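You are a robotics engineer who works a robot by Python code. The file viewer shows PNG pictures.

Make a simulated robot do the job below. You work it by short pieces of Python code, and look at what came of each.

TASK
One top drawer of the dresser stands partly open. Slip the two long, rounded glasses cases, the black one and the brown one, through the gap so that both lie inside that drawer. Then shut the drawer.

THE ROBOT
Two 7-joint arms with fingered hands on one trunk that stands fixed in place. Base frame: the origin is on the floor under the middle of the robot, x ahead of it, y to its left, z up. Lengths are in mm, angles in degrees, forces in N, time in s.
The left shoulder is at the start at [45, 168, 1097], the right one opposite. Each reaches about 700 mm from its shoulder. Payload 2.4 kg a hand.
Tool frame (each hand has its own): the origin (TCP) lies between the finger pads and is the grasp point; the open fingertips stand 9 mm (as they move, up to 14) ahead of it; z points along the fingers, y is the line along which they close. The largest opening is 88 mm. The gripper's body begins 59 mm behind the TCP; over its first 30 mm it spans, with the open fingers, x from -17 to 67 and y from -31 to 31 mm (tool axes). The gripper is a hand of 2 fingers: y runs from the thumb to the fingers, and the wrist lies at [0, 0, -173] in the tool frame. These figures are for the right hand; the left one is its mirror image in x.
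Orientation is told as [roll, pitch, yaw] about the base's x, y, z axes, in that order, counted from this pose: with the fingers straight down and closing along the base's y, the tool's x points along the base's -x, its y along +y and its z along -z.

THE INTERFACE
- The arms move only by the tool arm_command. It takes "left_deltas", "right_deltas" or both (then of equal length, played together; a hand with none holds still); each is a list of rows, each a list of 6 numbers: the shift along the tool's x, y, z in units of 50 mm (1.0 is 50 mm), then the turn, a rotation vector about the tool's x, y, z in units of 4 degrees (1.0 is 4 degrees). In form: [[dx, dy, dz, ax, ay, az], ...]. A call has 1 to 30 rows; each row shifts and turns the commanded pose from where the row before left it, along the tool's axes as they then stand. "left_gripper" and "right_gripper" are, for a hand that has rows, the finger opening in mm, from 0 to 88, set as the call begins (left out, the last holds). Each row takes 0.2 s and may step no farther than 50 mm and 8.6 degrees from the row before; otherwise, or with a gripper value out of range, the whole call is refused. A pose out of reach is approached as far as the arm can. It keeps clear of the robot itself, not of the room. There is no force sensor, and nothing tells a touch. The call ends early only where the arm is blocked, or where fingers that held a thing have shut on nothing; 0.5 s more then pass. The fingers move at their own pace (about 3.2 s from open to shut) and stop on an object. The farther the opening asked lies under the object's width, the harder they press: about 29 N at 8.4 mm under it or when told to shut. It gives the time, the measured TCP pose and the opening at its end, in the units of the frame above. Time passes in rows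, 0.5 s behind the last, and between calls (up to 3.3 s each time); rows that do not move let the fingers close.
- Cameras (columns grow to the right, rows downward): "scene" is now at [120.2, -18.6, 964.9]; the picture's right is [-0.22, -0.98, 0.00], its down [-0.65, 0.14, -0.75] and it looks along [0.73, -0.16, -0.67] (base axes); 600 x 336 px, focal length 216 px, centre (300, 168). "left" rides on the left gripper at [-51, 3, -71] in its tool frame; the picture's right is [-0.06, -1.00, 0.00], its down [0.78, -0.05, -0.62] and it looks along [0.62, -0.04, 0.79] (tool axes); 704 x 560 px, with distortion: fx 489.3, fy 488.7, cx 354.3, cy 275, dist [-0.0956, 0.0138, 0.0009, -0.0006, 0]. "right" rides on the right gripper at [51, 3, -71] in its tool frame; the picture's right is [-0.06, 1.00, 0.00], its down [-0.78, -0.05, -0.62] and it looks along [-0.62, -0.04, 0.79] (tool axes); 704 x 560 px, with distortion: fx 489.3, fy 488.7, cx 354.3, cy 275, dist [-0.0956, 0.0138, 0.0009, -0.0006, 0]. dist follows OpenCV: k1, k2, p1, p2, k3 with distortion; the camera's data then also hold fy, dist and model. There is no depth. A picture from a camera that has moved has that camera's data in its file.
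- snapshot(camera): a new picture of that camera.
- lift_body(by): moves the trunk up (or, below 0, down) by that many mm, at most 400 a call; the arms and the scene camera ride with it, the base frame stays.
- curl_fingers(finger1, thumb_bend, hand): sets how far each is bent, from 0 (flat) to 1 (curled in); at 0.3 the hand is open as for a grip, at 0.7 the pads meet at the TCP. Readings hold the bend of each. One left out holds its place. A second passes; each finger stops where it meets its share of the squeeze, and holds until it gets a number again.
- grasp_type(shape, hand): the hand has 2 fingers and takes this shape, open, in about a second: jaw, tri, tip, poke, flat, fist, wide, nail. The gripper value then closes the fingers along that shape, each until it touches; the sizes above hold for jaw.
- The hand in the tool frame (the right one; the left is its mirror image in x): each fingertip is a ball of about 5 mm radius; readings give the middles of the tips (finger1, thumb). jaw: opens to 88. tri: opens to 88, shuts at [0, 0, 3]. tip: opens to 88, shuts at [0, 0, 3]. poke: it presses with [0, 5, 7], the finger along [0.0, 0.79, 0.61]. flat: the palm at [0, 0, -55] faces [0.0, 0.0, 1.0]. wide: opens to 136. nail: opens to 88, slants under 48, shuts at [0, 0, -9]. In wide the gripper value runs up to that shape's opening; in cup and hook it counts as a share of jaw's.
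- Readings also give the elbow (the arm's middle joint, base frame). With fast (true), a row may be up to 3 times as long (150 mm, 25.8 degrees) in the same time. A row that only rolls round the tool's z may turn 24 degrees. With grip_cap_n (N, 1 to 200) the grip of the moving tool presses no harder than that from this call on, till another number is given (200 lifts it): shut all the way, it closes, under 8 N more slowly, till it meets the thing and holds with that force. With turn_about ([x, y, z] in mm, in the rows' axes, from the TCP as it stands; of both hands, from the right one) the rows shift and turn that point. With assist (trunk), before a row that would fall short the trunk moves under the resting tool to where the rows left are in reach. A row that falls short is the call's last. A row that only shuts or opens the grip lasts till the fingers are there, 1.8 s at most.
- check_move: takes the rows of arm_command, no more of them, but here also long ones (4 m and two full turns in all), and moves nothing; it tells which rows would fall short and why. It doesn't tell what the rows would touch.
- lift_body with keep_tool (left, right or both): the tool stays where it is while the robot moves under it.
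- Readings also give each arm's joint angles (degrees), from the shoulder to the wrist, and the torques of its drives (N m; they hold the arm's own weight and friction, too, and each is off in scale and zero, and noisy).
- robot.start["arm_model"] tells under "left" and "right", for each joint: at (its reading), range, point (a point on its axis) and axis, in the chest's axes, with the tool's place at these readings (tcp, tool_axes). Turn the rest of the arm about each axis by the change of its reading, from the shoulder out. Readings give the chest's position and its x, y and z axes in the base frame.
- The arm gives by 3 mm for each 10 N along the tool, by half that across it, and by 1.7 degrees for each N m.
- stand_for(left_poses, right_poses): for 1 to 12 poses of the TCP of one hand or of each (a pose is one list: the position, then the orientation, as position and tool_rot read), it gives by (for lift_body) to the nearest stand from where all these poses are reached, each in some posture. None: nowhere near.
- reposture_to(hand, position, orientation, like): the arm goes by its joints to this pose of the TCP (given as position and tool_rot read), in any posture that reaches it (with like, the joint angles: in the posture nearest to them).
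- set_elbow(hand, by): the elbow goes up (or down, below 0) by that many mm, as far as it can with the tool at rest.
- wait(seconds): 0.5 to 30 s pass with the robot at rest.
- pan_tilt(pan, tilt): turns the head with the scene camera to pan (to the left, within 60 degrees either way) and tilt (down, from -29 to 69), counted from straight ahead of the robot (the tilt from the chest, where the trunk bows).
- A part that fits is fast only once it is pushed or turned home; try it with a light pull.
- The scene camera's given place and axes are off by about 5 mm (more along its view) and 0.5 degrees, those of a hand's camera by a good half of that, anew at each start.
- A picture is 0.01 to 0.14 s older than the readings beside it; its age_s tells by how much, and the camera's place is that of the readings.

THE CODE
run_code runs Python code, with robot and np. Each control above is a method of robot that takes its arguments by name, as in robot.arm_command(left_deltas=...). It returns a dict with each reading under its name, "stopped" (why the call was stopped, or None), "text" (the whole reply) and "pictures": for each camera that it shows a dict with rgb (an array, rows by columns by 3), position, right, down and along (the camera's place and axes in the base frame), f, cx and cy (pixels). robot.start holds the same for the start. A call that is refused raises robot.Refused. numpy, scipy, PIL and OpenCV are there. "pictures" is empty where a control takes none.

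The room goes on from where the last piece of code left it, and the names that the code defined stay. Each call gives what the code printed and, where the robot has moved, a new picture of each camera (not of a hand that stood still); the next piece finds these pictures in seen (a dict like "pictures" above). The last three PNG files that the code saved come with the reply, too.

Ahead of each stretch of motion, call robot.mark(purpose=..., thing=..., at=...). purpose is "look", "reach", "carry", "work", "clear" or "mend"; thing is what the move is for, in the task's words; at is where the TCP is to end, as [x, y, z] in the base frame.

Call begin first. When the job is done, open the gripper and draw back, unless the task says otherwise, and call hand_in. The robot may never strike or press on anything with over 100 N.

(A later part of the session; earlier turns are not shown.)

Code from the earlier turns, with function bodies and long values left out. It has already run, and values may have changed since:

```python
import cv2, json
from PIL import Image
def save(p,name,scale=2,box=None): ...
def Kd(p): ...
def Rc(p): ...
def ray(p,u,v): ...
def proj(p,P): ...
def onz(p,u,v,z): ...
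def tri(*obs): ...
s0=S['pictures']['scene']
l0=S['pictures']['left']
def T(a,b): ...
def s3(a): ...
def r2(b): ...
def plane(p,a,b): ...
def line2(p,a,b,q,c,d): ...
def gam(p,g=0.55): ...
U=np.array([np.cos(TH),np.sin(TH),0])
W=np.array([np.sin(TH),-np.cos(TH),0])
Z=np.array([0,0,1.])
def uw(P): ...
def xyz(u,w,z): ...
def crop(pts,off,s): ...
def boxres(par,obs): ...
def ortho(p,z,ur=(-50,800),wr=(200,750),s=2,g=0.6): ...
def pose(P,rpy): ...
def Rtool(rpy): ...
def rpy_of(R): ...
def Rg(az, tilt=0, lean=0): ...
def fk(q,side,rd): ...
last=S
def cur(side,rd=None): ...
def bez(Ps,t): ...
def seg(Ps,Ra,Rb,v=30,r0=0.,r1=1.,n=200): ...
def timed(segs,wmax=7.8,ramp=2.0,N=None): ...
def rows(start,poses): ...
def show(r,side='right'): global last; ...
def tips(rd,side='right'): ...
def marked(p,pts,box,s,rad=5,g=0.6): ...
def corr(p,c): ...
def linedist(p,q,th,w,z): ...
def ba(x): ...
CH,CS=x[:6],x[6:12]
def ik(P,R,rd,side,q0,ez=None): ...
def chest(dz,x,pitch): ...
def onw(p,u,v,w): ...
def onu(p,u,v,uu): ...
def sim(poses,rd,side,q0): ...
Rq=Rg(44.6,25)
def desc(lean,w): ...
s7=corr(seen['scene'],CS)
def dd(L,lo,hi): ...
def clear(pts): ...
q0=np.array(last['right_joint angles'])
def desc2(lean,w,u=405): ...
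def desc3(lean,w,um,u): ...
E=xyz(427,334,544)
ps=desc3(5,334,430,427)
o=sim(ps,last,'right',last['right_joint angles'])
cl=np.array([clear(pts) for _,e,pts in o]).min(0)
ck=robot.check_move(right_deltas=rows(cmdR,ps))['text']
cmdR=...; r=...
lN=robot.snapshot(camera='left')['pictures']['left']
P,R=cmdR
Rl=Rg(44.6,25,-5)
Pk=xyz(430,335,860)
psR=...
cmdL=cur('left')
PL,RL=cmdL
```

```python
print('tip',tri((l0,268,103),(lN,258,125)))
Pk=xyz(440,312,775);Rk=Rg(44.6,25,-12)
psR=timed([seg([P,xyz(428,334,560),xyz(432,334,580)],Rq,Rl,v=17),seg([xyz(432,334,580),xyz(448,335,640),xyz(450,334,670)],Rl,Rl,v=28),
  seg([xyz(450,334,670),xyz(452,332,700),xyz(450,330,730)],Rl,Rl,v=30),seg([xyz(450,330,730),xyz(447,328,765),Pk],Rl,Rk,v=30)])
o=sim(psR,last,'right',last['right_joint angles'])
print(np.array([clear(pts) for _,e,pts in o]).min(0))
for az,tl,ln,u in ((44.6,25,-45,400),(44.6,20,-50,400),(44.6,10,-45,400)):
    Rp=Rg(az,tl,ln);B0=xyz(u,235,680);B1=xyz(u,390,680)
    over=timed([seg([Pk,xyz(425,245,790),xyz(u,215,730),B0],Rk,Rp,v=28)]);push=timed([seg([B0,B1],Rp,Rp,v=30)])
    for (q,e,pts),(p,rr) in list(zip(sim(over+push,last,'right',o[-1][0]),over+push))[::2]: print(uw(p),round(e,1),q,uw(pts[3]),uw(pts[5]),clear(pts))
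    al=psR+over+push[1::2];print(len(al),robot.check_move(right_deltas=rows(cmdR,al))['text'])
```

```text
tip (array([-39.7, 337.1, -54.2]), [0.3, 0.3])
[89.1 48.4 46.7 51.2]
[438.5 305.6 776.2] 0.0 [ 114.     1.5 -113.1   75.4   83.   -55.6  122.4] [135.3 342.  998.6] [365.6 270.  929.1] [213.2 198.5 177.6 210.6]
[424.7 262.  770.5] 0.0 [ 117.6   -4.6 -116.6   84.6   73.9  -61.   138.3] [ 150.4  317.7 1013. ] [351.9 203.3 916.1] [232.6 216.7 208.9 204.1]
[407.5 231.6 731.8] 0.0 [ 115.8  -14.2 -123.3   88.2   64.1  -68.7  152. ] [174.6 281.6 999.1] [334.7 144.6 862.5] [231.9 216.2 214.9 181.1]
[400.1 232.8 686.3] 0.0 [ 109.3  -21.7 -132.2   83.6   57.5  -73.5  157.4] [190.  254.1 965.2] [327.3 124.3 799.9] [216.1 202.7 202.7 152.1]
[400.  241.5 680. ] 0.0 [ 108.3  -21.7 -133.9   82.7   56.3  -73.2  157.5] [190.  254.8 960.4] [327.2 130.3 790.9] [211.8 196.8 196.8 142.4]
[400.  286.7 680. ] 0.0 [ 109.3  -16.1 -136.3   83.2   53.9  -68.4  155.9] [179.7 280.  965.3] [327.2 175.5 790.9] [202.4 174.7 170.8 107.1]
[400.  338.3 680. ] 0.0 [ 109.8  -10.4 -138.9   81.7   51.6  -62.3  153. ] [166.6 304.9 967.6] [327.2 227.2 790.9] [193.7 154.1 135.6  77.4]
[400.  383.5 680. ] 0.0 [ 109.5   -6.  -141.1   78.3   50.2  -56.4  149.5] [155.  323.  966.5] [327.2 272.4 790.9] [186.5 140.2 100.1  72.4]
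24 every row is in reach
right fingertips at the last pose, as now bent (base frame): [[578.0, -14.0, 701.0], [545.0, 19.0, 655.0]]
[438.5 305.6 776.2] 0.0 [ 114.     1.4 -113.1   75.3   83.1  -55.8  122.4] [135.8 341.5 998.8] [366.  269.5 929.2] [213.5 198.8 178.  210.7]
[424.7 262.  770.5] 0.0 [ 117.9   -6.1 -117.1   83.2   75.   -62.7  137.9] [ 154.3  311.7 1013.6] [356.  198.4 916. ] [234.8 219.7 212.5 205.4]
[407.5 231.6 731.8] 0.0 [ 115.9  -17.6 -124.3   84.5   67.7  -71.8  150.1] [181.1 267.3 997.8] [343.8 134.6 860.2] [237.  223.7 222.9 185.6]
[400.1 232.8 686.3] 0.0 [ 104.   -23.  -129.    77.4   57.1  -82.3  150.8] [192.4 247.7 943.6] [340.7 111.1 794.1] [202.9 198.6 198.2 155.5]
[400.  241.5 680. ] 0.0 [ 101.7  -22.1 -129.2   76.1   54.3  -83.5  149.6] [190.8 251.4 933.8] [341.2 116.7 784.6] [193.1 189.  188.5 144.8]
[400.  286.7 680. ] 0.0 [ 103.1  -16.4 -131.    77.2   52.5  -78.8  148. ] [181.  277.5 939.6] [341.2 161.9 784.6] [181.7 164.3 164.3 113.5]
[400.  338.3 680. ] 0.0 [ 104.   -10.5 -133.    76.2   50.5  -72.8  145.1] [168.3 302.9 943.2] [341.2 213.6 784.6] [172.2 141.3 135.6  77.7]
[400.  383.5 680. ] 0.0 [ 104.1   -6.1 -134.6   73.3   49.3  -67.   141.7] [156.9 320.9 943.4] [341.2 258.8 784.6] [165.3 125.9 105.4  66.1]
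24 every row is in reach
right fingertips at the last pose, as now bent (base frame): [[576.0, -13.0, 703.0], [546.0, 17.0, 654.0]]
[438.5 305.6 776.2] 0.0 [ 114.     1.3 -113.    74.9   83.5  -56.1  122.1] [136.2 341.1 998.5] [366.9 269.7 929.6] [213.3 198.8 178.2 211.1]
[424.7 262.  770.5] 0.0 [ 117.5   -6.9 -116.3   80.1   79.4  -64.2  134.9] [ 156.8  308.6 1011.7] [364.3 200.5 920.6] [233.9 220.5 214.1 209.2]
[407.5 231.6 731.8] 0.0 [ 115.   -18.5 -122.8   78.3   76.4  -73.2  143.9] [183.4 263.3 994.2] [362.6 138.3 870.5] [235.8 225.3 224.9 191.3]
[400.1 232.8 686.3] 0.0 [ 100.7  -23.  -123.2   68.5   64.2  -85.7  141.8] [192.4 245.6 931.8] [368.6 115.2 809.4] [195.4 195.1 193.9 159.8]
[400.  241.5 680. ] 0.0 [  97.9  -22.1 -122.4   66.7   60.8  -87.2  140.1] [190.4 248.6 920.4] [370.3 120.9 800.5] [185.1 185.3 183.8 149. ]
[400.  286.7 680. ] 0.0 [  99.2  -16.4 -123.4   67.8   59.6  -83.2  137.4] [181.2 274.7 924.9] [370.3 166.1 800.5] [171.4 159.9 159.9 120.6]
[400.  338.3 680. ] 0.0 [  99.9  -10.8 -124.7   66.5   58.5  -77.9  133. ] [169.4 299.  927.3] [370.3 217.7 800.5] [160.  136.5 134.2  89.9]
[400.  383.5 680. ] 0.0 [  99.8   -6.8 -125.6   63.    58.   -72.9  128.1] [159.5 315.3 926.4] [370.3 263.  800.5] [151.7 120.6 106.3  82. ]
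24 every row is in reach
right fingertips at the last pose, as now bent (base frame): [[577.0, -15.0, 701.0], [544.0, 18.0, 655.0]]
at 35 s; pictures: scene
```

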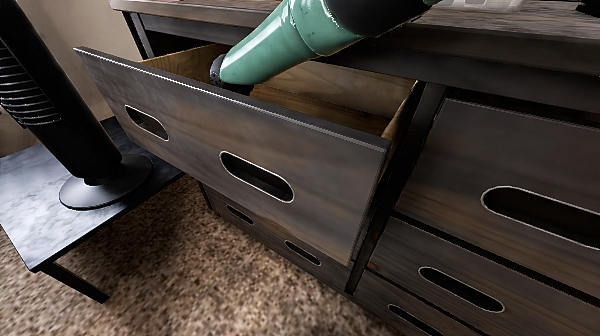

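```python
Pk=xyz(430,338,850)
psR=timed([seg([P,xyz(428,334,560),xyz(432,334,580)],Rq,Rl,v=17),seg([xyz(432,334,580),xyz(448,335,640),xyz(450,333,670)],Rl,Rl,v=28),
  seg([xyz(450,333,670),xyz(452,328,710),xyz(450,326,750)],Rl,Rg(44.6,25,-2),v=30),seg([xyz(450,326,750),xyz(446,324,820),Pk],Rg(44.6,25,-2),Rq,v=30)])
for az,tl,u in ((134.6,50,440),(150,52,440),(160,55,440)):
    Rp=Rg(az,-tl);B0=xyz(u,228,678);B1=xyz(u,390,678)
    psL=timed([seg([PL,xyz(410,130,880),xyz(u,165,710),B0],RL,Rp,v=28,r0=.1)],N=len(psR));push=timed([seg([B0,B1],Rp,Rp,v=30)])
    for (q,e,pts),(p,rr) in list(zip(sim(psL+push,last,'left',last['left_joint angles']),psL+push))[::2]: print('L',uw(p),round(e,1),q,pts[3])
    hp=np.array([[x,y,z] for x,z,yy in ((-67,-68,15),(-67,-100,15),(-17,-59,31),(-17,-91,31),(-9,-35,44),(-28,-130,20)) for y in (-yy,yy)])
    print('overhang clearance',dd(uw(hp@Rp.T+B1)[:,1:],[380,765],[900,787]).min().round(1),'max w',uw(hp@Rp.T+B1)[:,1].max().round(1))
```

```text
L [338.7 127.2 927.2] 0.0 [108.1  49.6 -62.  121.8 -67.2 115.  -11.7] [260.7 360.  985. ]
L [369.7 131.5 894.3] 0.0 [101.9  55.3 -62.9 122.8 -77.3 109.6 -24. ] [243.6 378.2 963.7]
L [395.1 140.5 849.9] 0.0 [ 93.4  62.6 -64.2 126.3 -89.6  96.2 -38.6] [216.3 398.4 941.1]
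L [413.6 153.2 803. ] 0.0 [  84.4   67.6  -67.1  127.  -100.4   80.   -50.2] [193.7 410.  923.1]
L [427.2 170.4 755.8] 0.0 [  75.8   69.4  -70.7  124.1 -109.9   62.2  -60.3] [181.3 413.6 906.3]
L [436.4 194.3 710.6] 0.0 [  68.1   67.3  -73.9  117.  -116.4   43.5  -71.5] [181.5 408.8 885.4]
L [439.9 223.4 680.6] 0.0 [  64.4   62.4  -76.9  107.5 -114.5   27.4  -86.7] [192.4 396.7 864.9]
L [440.  234.7 678. ] 0.0 [  64.6   60.2  -77.3  105.2 -113.4   25.9  -89.2] [199.4 390.9 860.2]
L [440. 282. 678.] 0.0 [  67.4   50.7  -77.1   97.3 -114.6   29.   -88. ] [232.1 361.9 847.4]
L [440. 336. 678.] 0.0 [  70.7   39.7  -77.5   85.9 -113.    30.8  -89.9] [266.3 321.6 839.9]
L [440.  383.2 678. ] 0.0 [  73.4   29.4  -77.6   73.1 -108.8   31.2  -95.1] [292.  279.1 838.3]
overhang clearance 0.0 max w 381.0
L [338.7 127.2 927.3] 0.0 [108.1  49.6 -62.  121.8 -67.2 115.  -11.7] [260.7 360.  985.1]
L [369.4 131.4 894.8] 0.0 [102.3  55.1 -63.2 123.  -77.5 110.  -22.4] [244.5 377.3 964.7]
L [394.6 140.3 850.9] 0.0 [ 94.3  61.9 -65.  127.2 -91.1  97.6 -33.4] [219.3 396.5 942.7]
L [413.1 152.7 804.5] 0.0 [  85.7   66.7  -68.3  129.2 -104.5   82.5  -40.9] [198.  407.9 924.2]
L [426.7 169.5 757.8] 0.0 [  76.9   68.5  -72.3  127.8 -118.6   66.2  -45.3] [185.5 411.6 906.2]
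L [436.1 192.8 712.9] 0.0 [  68.2   66.7  -75.5  122.5 -134.1   49.3  -46.8] [183.4 407.4 883.5]
L [439.9 222.9 680.9] 0.0 [  60.2   61.7  -75.2  114.4 -149.6   34.5  -45.9] [188.4 394.9 855. ]
L [440.  234.7 678. ] 0.0 [  59.7   59.4  -75.   112.1 -151.5   33.2  -46. ] [194.3 388.7 848.3]
L [440. 282. 678.] 0.0 [  63.7   49.9  -75.9  104.2 -149.4   35.9  -47.9] [227.6 359.1 835.9]
L [440. 336. 678.] 0.0 [  67.8   39.1  -77.    92.9 -146.7   36.7  -50.4] [262.  319.1 829.4]
L [440.  383.2 678. ] 0.0 [  71.4   29.3  -78.3   80.5 -143.4   35.4  -53.6] [288.  278.3 829.9]
overhang clearance 0.0 max w 382.1
L [338.7 127.2 927.3] 0.0 [108.1  49.6 -62.  121.8 -67.2 115.  -11.6] [260.7 360.  985.1]
L [369.3 131.4 894.8] 0.0 [102.4  55.  -63.3 123.3 -77.8 110.1 -21.4] [244.8 377.1 965.1]
L [394.6 140.2 851. ] 0.0 [ 94.7  61.6 -65.4 128.1 -92.4  98.1 -30.1] [220.5 395.7 943.5]
L [413.  152.7 804.7] 0.0 [  86.2   66.2  -69.2  130.8 -107.7   83.9  -34.9] [200.4 406.6 924.4]
L [426.6 169.4 758. ] 0.0 [  77.2   67.7  -73.6  130.1 -125.    68.9  -35.8] [188.7 409.8 904.8]
L [436.  192.6 713.2] 0.0 [  67.7   65.5  -76.8  125.4 -145.3   54.4  -32.6] [186.6 404.5 879.2]
L [439.9 222.8 681. ] 0.0 [  48.2   58.   -63.5  117.5 -164.    44.3  -34.6] [177.6 385.8 825.7]
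L [440.  234.7 678. ] 0.0 [  39.8   52.6  -52.9  115.2 -163.8   44.6  -42.9] [170.6 370.9 798. ]
L [440. 282. 678.] 0.0 [  45.9   43.1  -55.2  107.1 -163.    47.3  -45.9] [203.1 337.7 783.3]
L [440. 336. 678.] 0.0 [  52.1   32.6  -57.3   95.7 -162.6   47.9  -48.5] [237.3 295.7 777.2]
L [440.  383.2 678. ] 0.0 [  57.2   23.4  -58.8   83.3 -162.2   46.1  -50.6] [264.1 255.3 780.5]
overhang clearance 0.0 max w 387.6
at 35 s; pictures: none, as the robot has not moved
```

```python
Pk=xyz(425,350,872)
psR=timed([seg([P,xyz(428,334,560),xyz(432,334,580)],Rq,Rl,v=17),seg([xyz(432,334,580),xyz(448,335,640),xyz(450,333,670)],Rl,Rl,v=28),
  seg([xyz(450,333,670),xyz(452,328,710),xyz(450,326,750)],Rl,Rg(44.6,25,-2),v=30),seg([xyz(450,326,750),xyz(448,323,815),xyz(440,326,850),Pk],Rg(44.6,25,-2),Rq,v=30)])
Rp0=Rg(138,-38);Rp1=Rg(138,-63);B0=xyz(420,232,676);B1=xyz(420,389,676)
psL=timed([seg([PL,xyz(400,170,860),xyz(420,210,740),B0],RL,Rp0,v=28,r0=.1)],N=len(psR))
push=timed([seg([B0,B1],Rp0,Rp1,v=22,r1=.7)])
oL=sim(psL+push,last,'left',last['left_joint angles']);oR=sim(psR,last,'right',last['right_joint angles'])
print('left elbow y max',max(p[3][1] for _,_,p in oL),'right clearance',np.array([clear(p) for _,_,p in oR]).min(0))
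print('overhang',min(dd(uw(hp@rr.T+p)[:,1:],[380,765],[900,787]).min() for p,rr in push),'left max w',max(uw(hp@rr.T+p)[:,1].max() for p,rr in psL))
print([uw(p).round().tolist() for p,_ in psR])
ck=robot.check_move(left_deltas=rows(cmdL,psL),right_deltas=rows(cmdR,psR))['text'];print(ck)
if 'every row is in reach' in ck and 'short' not in ck:
    robot.mark(purpose='clear',thing='brown glasses case',at=Pk.tolist())
    r=robot.arm_command(right_deltas=[[0]*6],right_gripper=72);show(r)
    robot.mark(purpose='reach',thing='open top drawer (left hand), while the right hand draws back from the brown case',at=B0.tolist())
    r=robot.arm_command(left_deltas=rows(cmdL,psL),right_deltas=rows(cmdR,psR),left_gripper=0);show(r,'both');cmdR=psR[-1];cmdL=psL[-1]
```

```text
left elbow y max 384.9784720496924 right clearance [89.1 48.4 46.9 51. ]
overhang 20.257590574003927 left max w 244.11368644072593
[[427.0, 334.0, 548.0], [429.0, 334.0, 560.0], [431.0, 334.0, 576.0], [437.0, 334.0, 600.0], [443.0, 334.0, 626.0], [448.0, 334.0, 653.0], [450.0, 332.0, 680.0], [451.0, 329.0, 709.0], [451.0, 327.0, 738.0], [449.0, 325.0, 766.0], [447.0, 325.0, 795.0], [443.0, 327.0, 824.0], [436.0, 335.0, 850.0], [428.0, 345.0, 867.0], [425.0, 350.0, 872.0]]
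every row is in reach
left fingertips at the last pose, as now bent (base frame): [[496.0, 166.0, 675.0], [430.0, 92.0, 674.0]]
right fingertips at the last pose, as now bent (base frame): [[571.0, 27.0, 869.0], [525.0, 73.0, 870.0]]
stopped None t 37.0
right [539.9, 62.2, 544.2] uw [427.5 335.6 544.2] [0.2, 25.1, -135.0] grip 73.2 [[0.3, 41.0, 4.0], [0.1, -42.4, 3.1]]
 q [76.9, -5.4, -111.0, 33.2, 91.8, -34.3, 87.4] tau [9.9, -0.93, 2.23, -0.19, -0.03, 0.26, 0.02] elbow uw [138.  300.6 830.3]
 chest [54.3, 1.8, 953.6] [0.2038, 0.001, 0.979] [-183.0, 667.0]
stopped None t 41.2
left [463.4, 131.0, 676.6] uw [421.5 232.8 676.6] [0.1, -38.0, -42.3] grip 10.1 [[-0.5, 1.5, 3.7], [-0.2, -21.2, 2.4]]
 q [75.0, 58.0, -86.9, 110.8, -122.4, 40.3, -71.0] tau [6.13, 1.94, 3.31, 1.49, -0.08, -0.27, 0.1] elbow uw [ 426.  -117.4  882.7]
right [547.5, 49.2, 872.6] uw [423.8 350.1 872.6] [0.1, 25.4, -135.0] grip 73.2 [[0.3, 41.0, 4.0], [0.1, -42.4, 3.1]]
 q [119.5, 11.7, -102.8, 70.0, 104.1, -62.8, 102.6] tau [9.67, 0.55, 4.26, -1.39, -0.06, 0.31, -0.01] elbow uw [  96.1  369.  1032.5]
 chest [53.8, 1.5, 955.8] [0.2018, 0.001, 0.9794] [-183.0, 667.0]
at 41 s; pictures: scene, right, left
```

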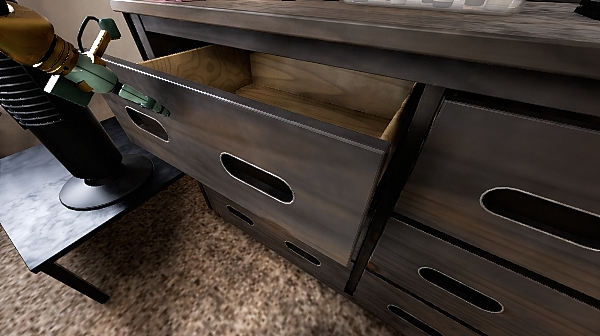

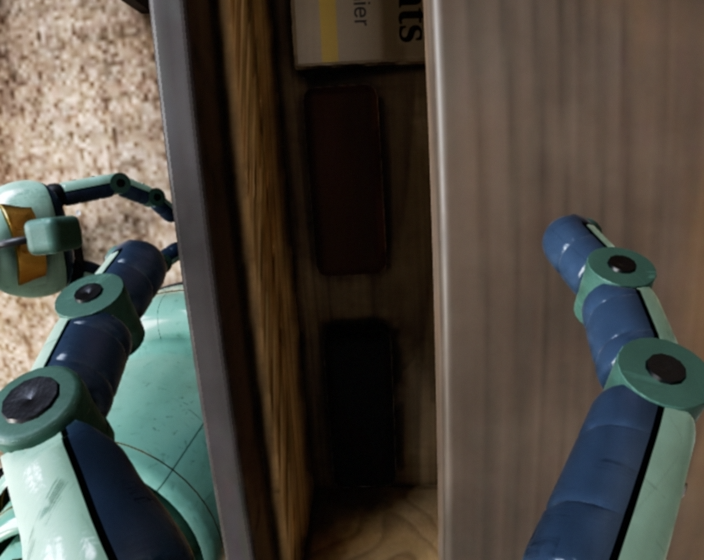

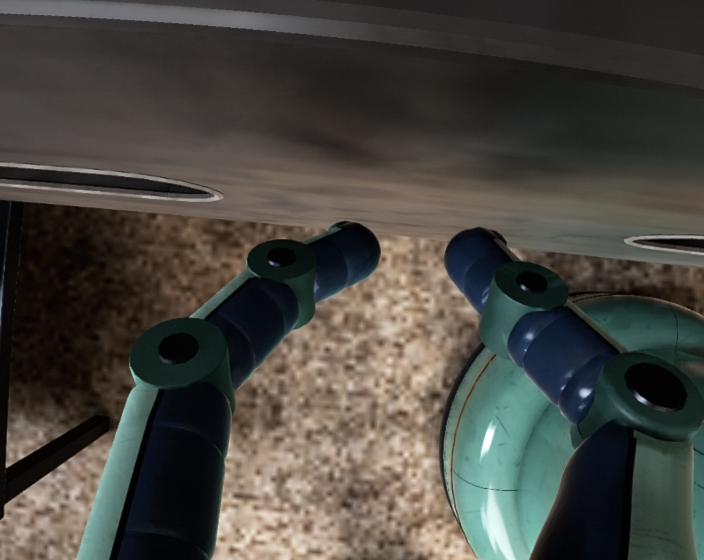

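```python
r9=corr(seen['right'],CH);print('brown',[uw(onz(r9,*q,556)) for q in ((310,88),(378,87),(320,272),(386,270))])
Bc=xyz(420,256,676);Bm=xyz(420,368,676)
push=timed([seg([B0,Bc],Rp0,Rg(138,-43),v=14),seg([Bc,Bm],Rg(138,-43),Rp1,v=21,r1=.8),seg([Bm,B1],Rp1,Rp1,v=8)],ramp=1.5)
ck=robot.check_move(left_deltas=rows(cmdL,push))['text'];print(ck)
if 'every row is in reach' in ck:
    robot.mark(purpose='work',thing='open top drawer',at=B1.tolist())
    r=robot.arm_command(left_deltas=rows(cmdL,push));show(r,'left');cmdL=push[-1]
```

```text
brown [array([506.4, 313.2, 556. ]), array([504.1, 366.9, 556. ]), array([357. , 311.1, 556. ]), array([356. , 366.9, 556. ])]
every row is in reach
left fingertips at the last pose, as now bent (base frame): [[576.0, 17.0, 675.0], [564.0, 6.0, 675.0]]
stopped None t 44.3
left [570.6, 23.3, 674.0] uw [422.  384.8 674. ] [0.0, -62.5, -42.0] grip 6.6 [[0.1, 0.7, 1.7], [-0.4, -6.6, 0.2]]
 q [67.7, 32.0, -79.0, 80.3, -137.9, 16.6, -67.1] tau [11.57, -4.35, 5.07, 3.52, -0.11, -1.57, 0.08] elbow uw [397.7 -10.9 822.1]
 chest [54.3, 1.6, 955.6] [0.2014, 0.002, 0.9795] [-183.0, 667.0]
at 44 s; pictures: scene, left
```

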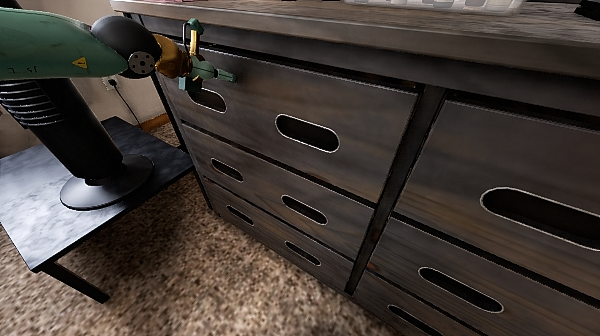

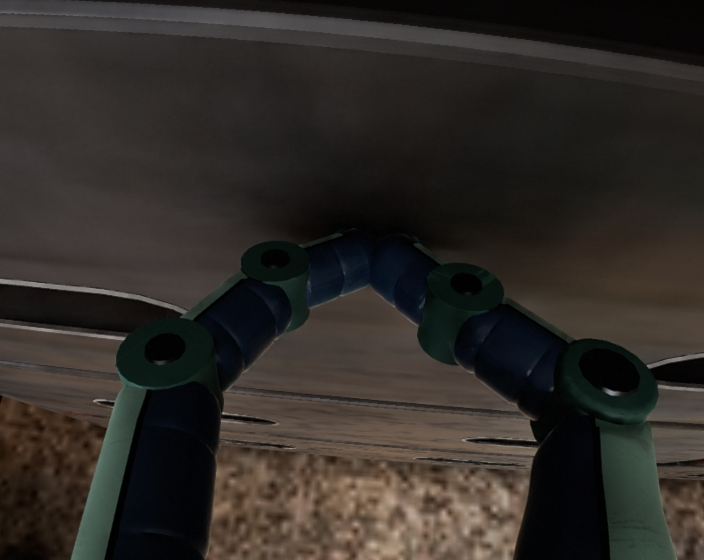

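```python
sA=corr(seen['scene'],CS)
save(gam(sA,.55),'t2.png',6,(280,55,580,255))
def frontview(p,w,ur=(-150,720),zr=(380,800),s=2):
    uu,zz=np.meshgrid(np.arange(ur[1],ur[0],-1/s),np.arange(zr[1],zr[0],-1/s));Pp=uu[...,None]*U+w*W+zz[...,None]*Z
    Q=(Pp-p['position'])@Rc(p);m=(Q[...,:2]/Q[...,2:]*p['f']+[p['cx'],p['cy']]).astype(np.float32)
    return cv2.remap(gam(p,.55)['rgb'],m[...,0],m[...,1],cv2.INTER_CUBIC)
fv=frontview(sA,390);Image.fromarray(fv).save('t1.png')
def edges(fv):
    g=fv.astype(float).mean(2)
    for u in (300,200,140,115,50,20,-40):
        c=int((720-u)*2);pr=g[:,c-16:c+16].mean(1);zs=800-np.arange(len(pr))/2;d=np.gradient(pr)
        m=(zs<728)&(zs>700);m2=(zs<525)&(zs>490)
        print(u,'top edge z',zs[m][d[m].argmax()],'bottom edge z',zs[m2][d[m2].argmin()],'next top',zs[m2][d[m2].argmax()])
edges(fv)
```

```text
300 top edge z 718.5 bottom edge z 512.0 next top 496.5
200 top edge z 718.0 bottom edge z 512.5 next top 496.5
140 top edge z 718.5 bottom edge z 512.5 next top 497.0
115 top edge z 717.0 bottom edge z 512.5 next top 497.0
50 top edge z 718.5 bottom edge z 513.0 next top 497.0
20 top edge z 718.5 bottom edge z 513.5 next top 497.5
-40 top edge z 718.5 bottom edge z 513.5 next top 497.5
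at 44 s; pictures: t2.png, t1.png
```

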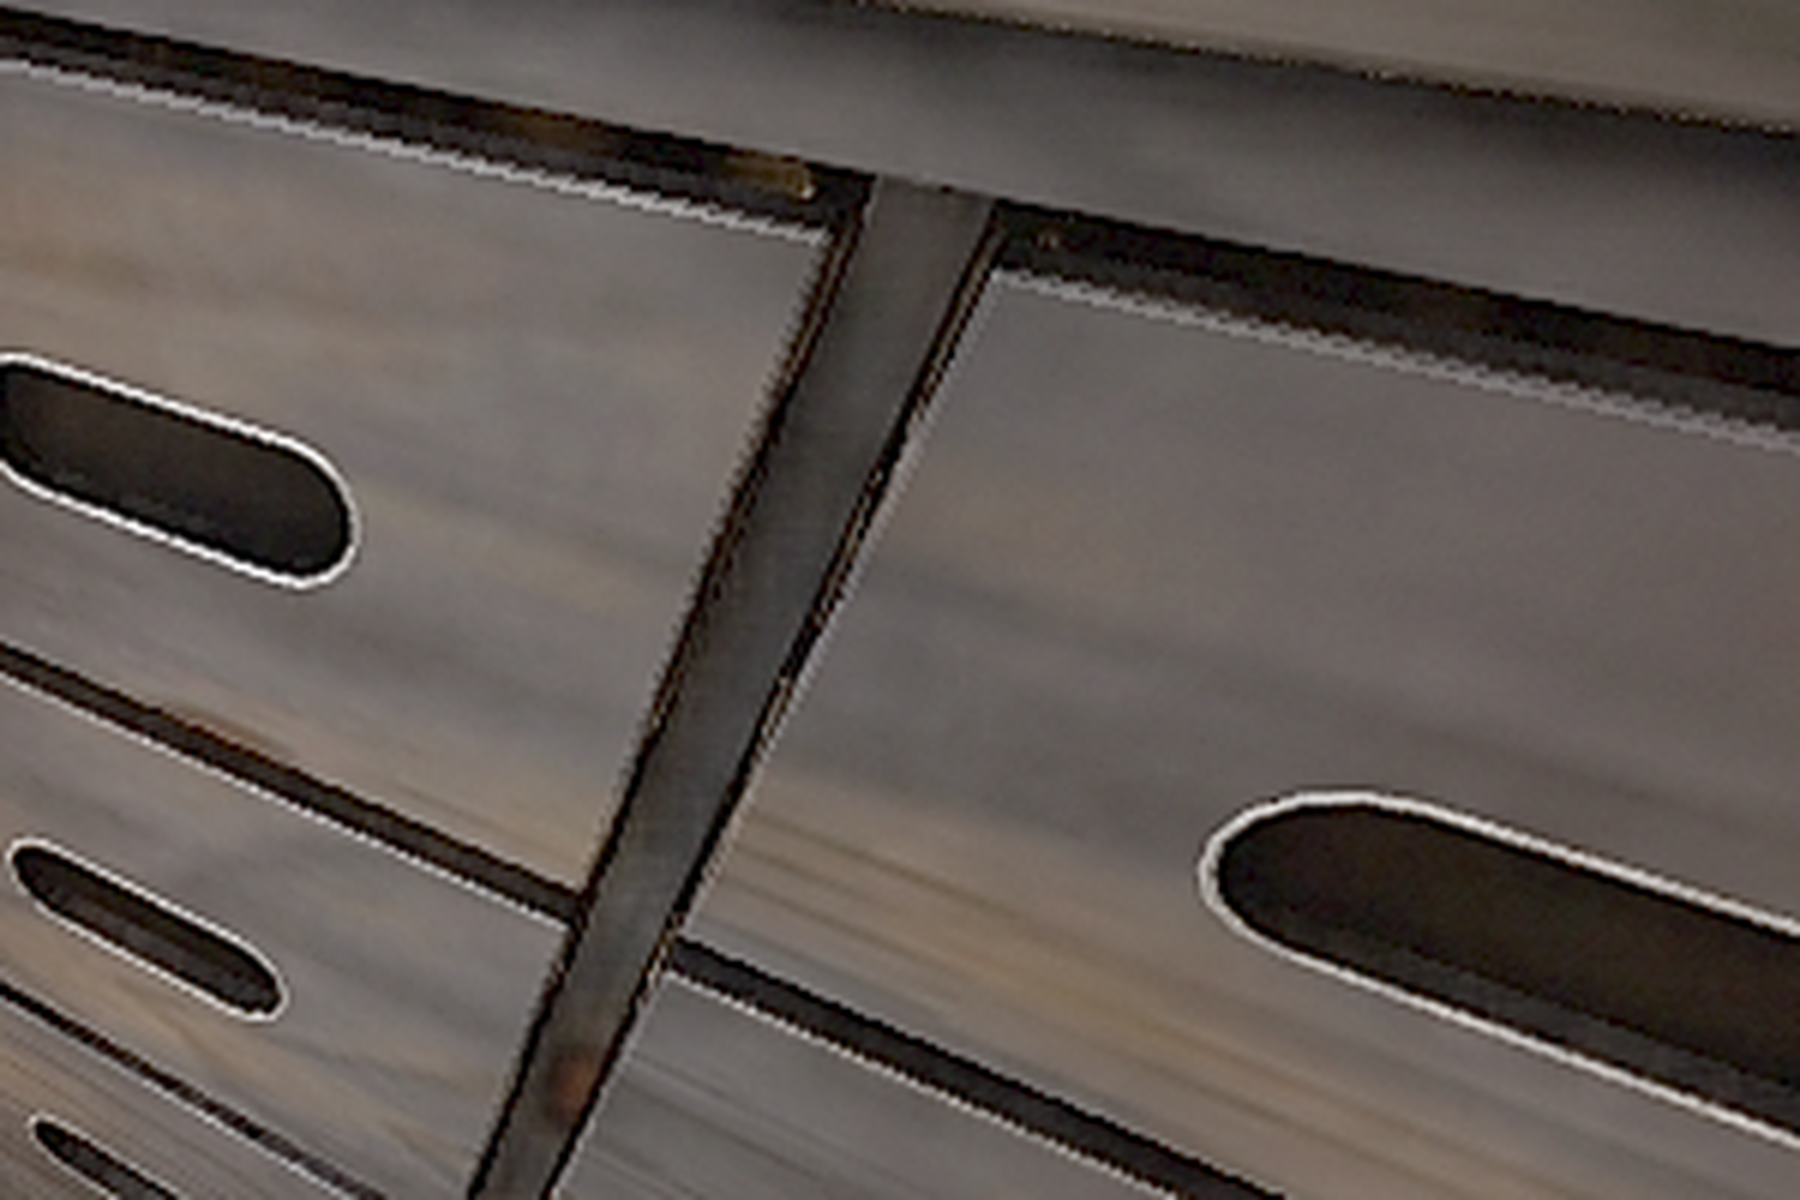

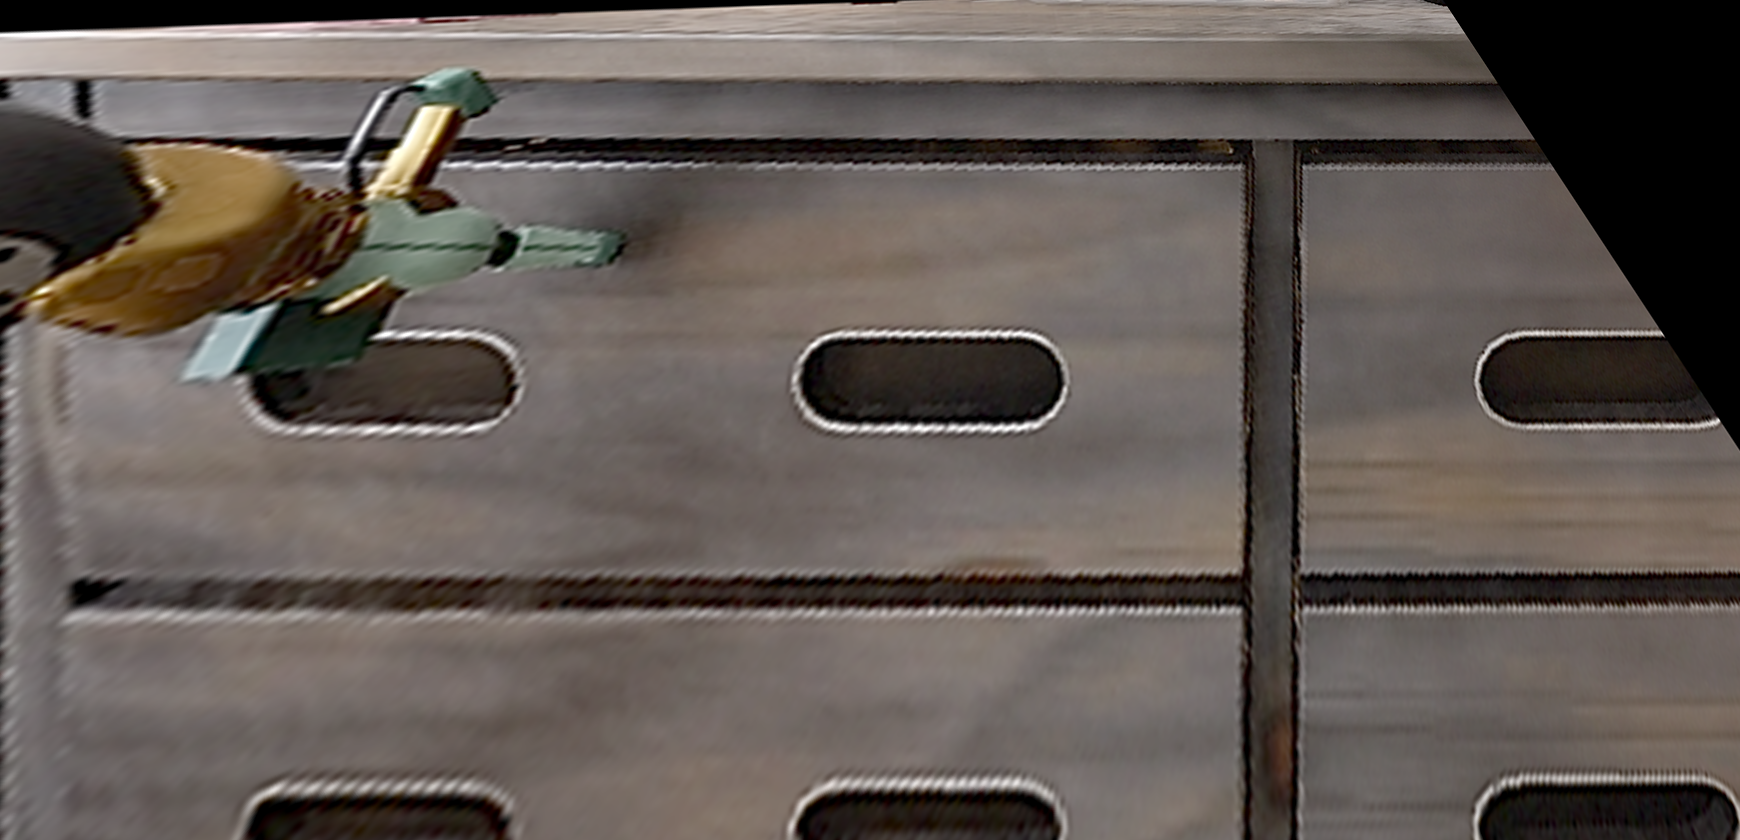

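```python
Bk=xyz(412,270,700)
ps=timed([seg([cmdL[0],xyz(420,340,678),Bk],Rp1,Rg(138,-52),v=24,r0=.3)],ramp=1.5)
robot.mark(purpose='clear',thing='top drawer',at=Bk.tolist())
r=robot.arm_command(left_deltas=rows(cmdL,ps),left_gripper=88);show(r,'both');cmdL=ps[-1]
```

```text
stopped None t 46.2
left [484.7, 98.9, 700.2] uw [414.1 270.6 700.2] [0.0, -51.7, -41.8] grip 86.8 [[-0.4, 49.2, 3.3], [0.6, -48.7, 2.3]]
 q [69.9, 55.7, -80.6, 110.8, -134.0, 31.2, -63.2] tau [6.21, 2.54, 3.56, 2.01, -0.2, -0.2, 0.17] elbow uw [ 421.8 -111.5  861.8]
right [547.0, 49.8, 872.0] uw [423.8 349.4 872. ] [0.1, 25.4, -135.0] grip 73.2 [[0.3, 41.0, 4.0], [0.1, -42.4, 3.1]]
 q [119.9, 11.8, -102.5, 70.1, 104.2, -63.2, 102.6] tau [9.57, 0.02, 4.71, -1.8, 0.0, 0.16, -0.08] elbow uw [  92.1  371.1 1027.9]
 chest [54.1, 1.9, 952.6] [0.2041, 0.0009, 0.979] [-183.0, 667.0]
at 46 s; pictures: scene, left
```

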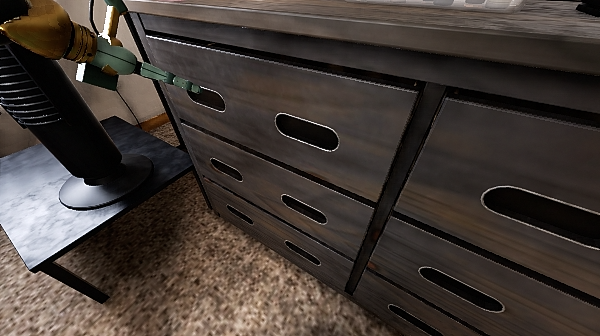

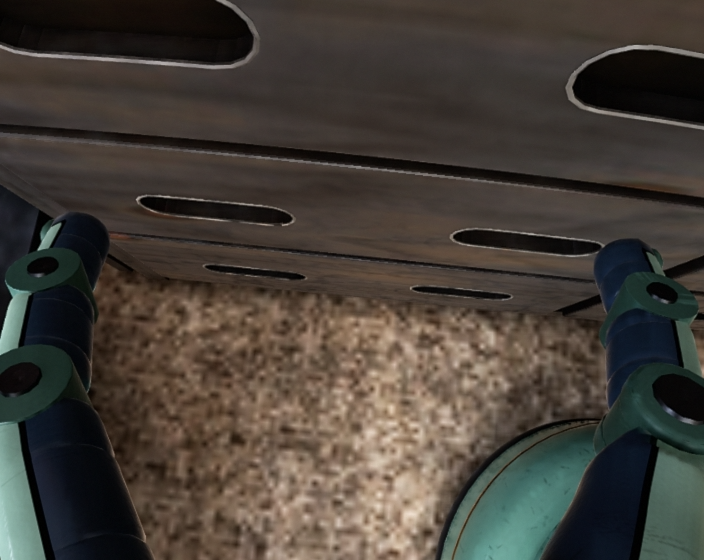

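```python
edges(frontview(corr(seen['scene'],CS),390))
save(robot.snapshot(camera='right')['pictures']['right'],'rf.png',1)
```

```text
300 top edge z 718.5 bottom edge z 511.5 next top 496.0
200 top edge z 718.0 bottom edge z 512.5 next top 496.5
140 top edge z 717.5 bottom edge z 512.5 next top 497.0
115 top edge z 718.5 bottom edge z 512.5 next top 497.0
50 top edge z 718.5 bottom edge z 513.0 next top 497.0
20 top edge z 718.5 bottom edge z 513.5 next top 497.0
-40 top edge z 718.5 bottom edge z 513.5 next top 497.5
at 46 s; pictures: rf.png
```

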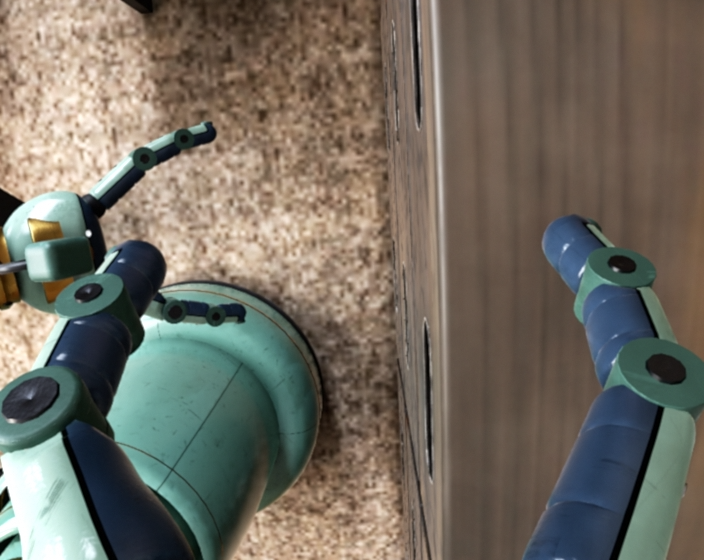

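Request:
hand_in()

```text
Handed in.
```

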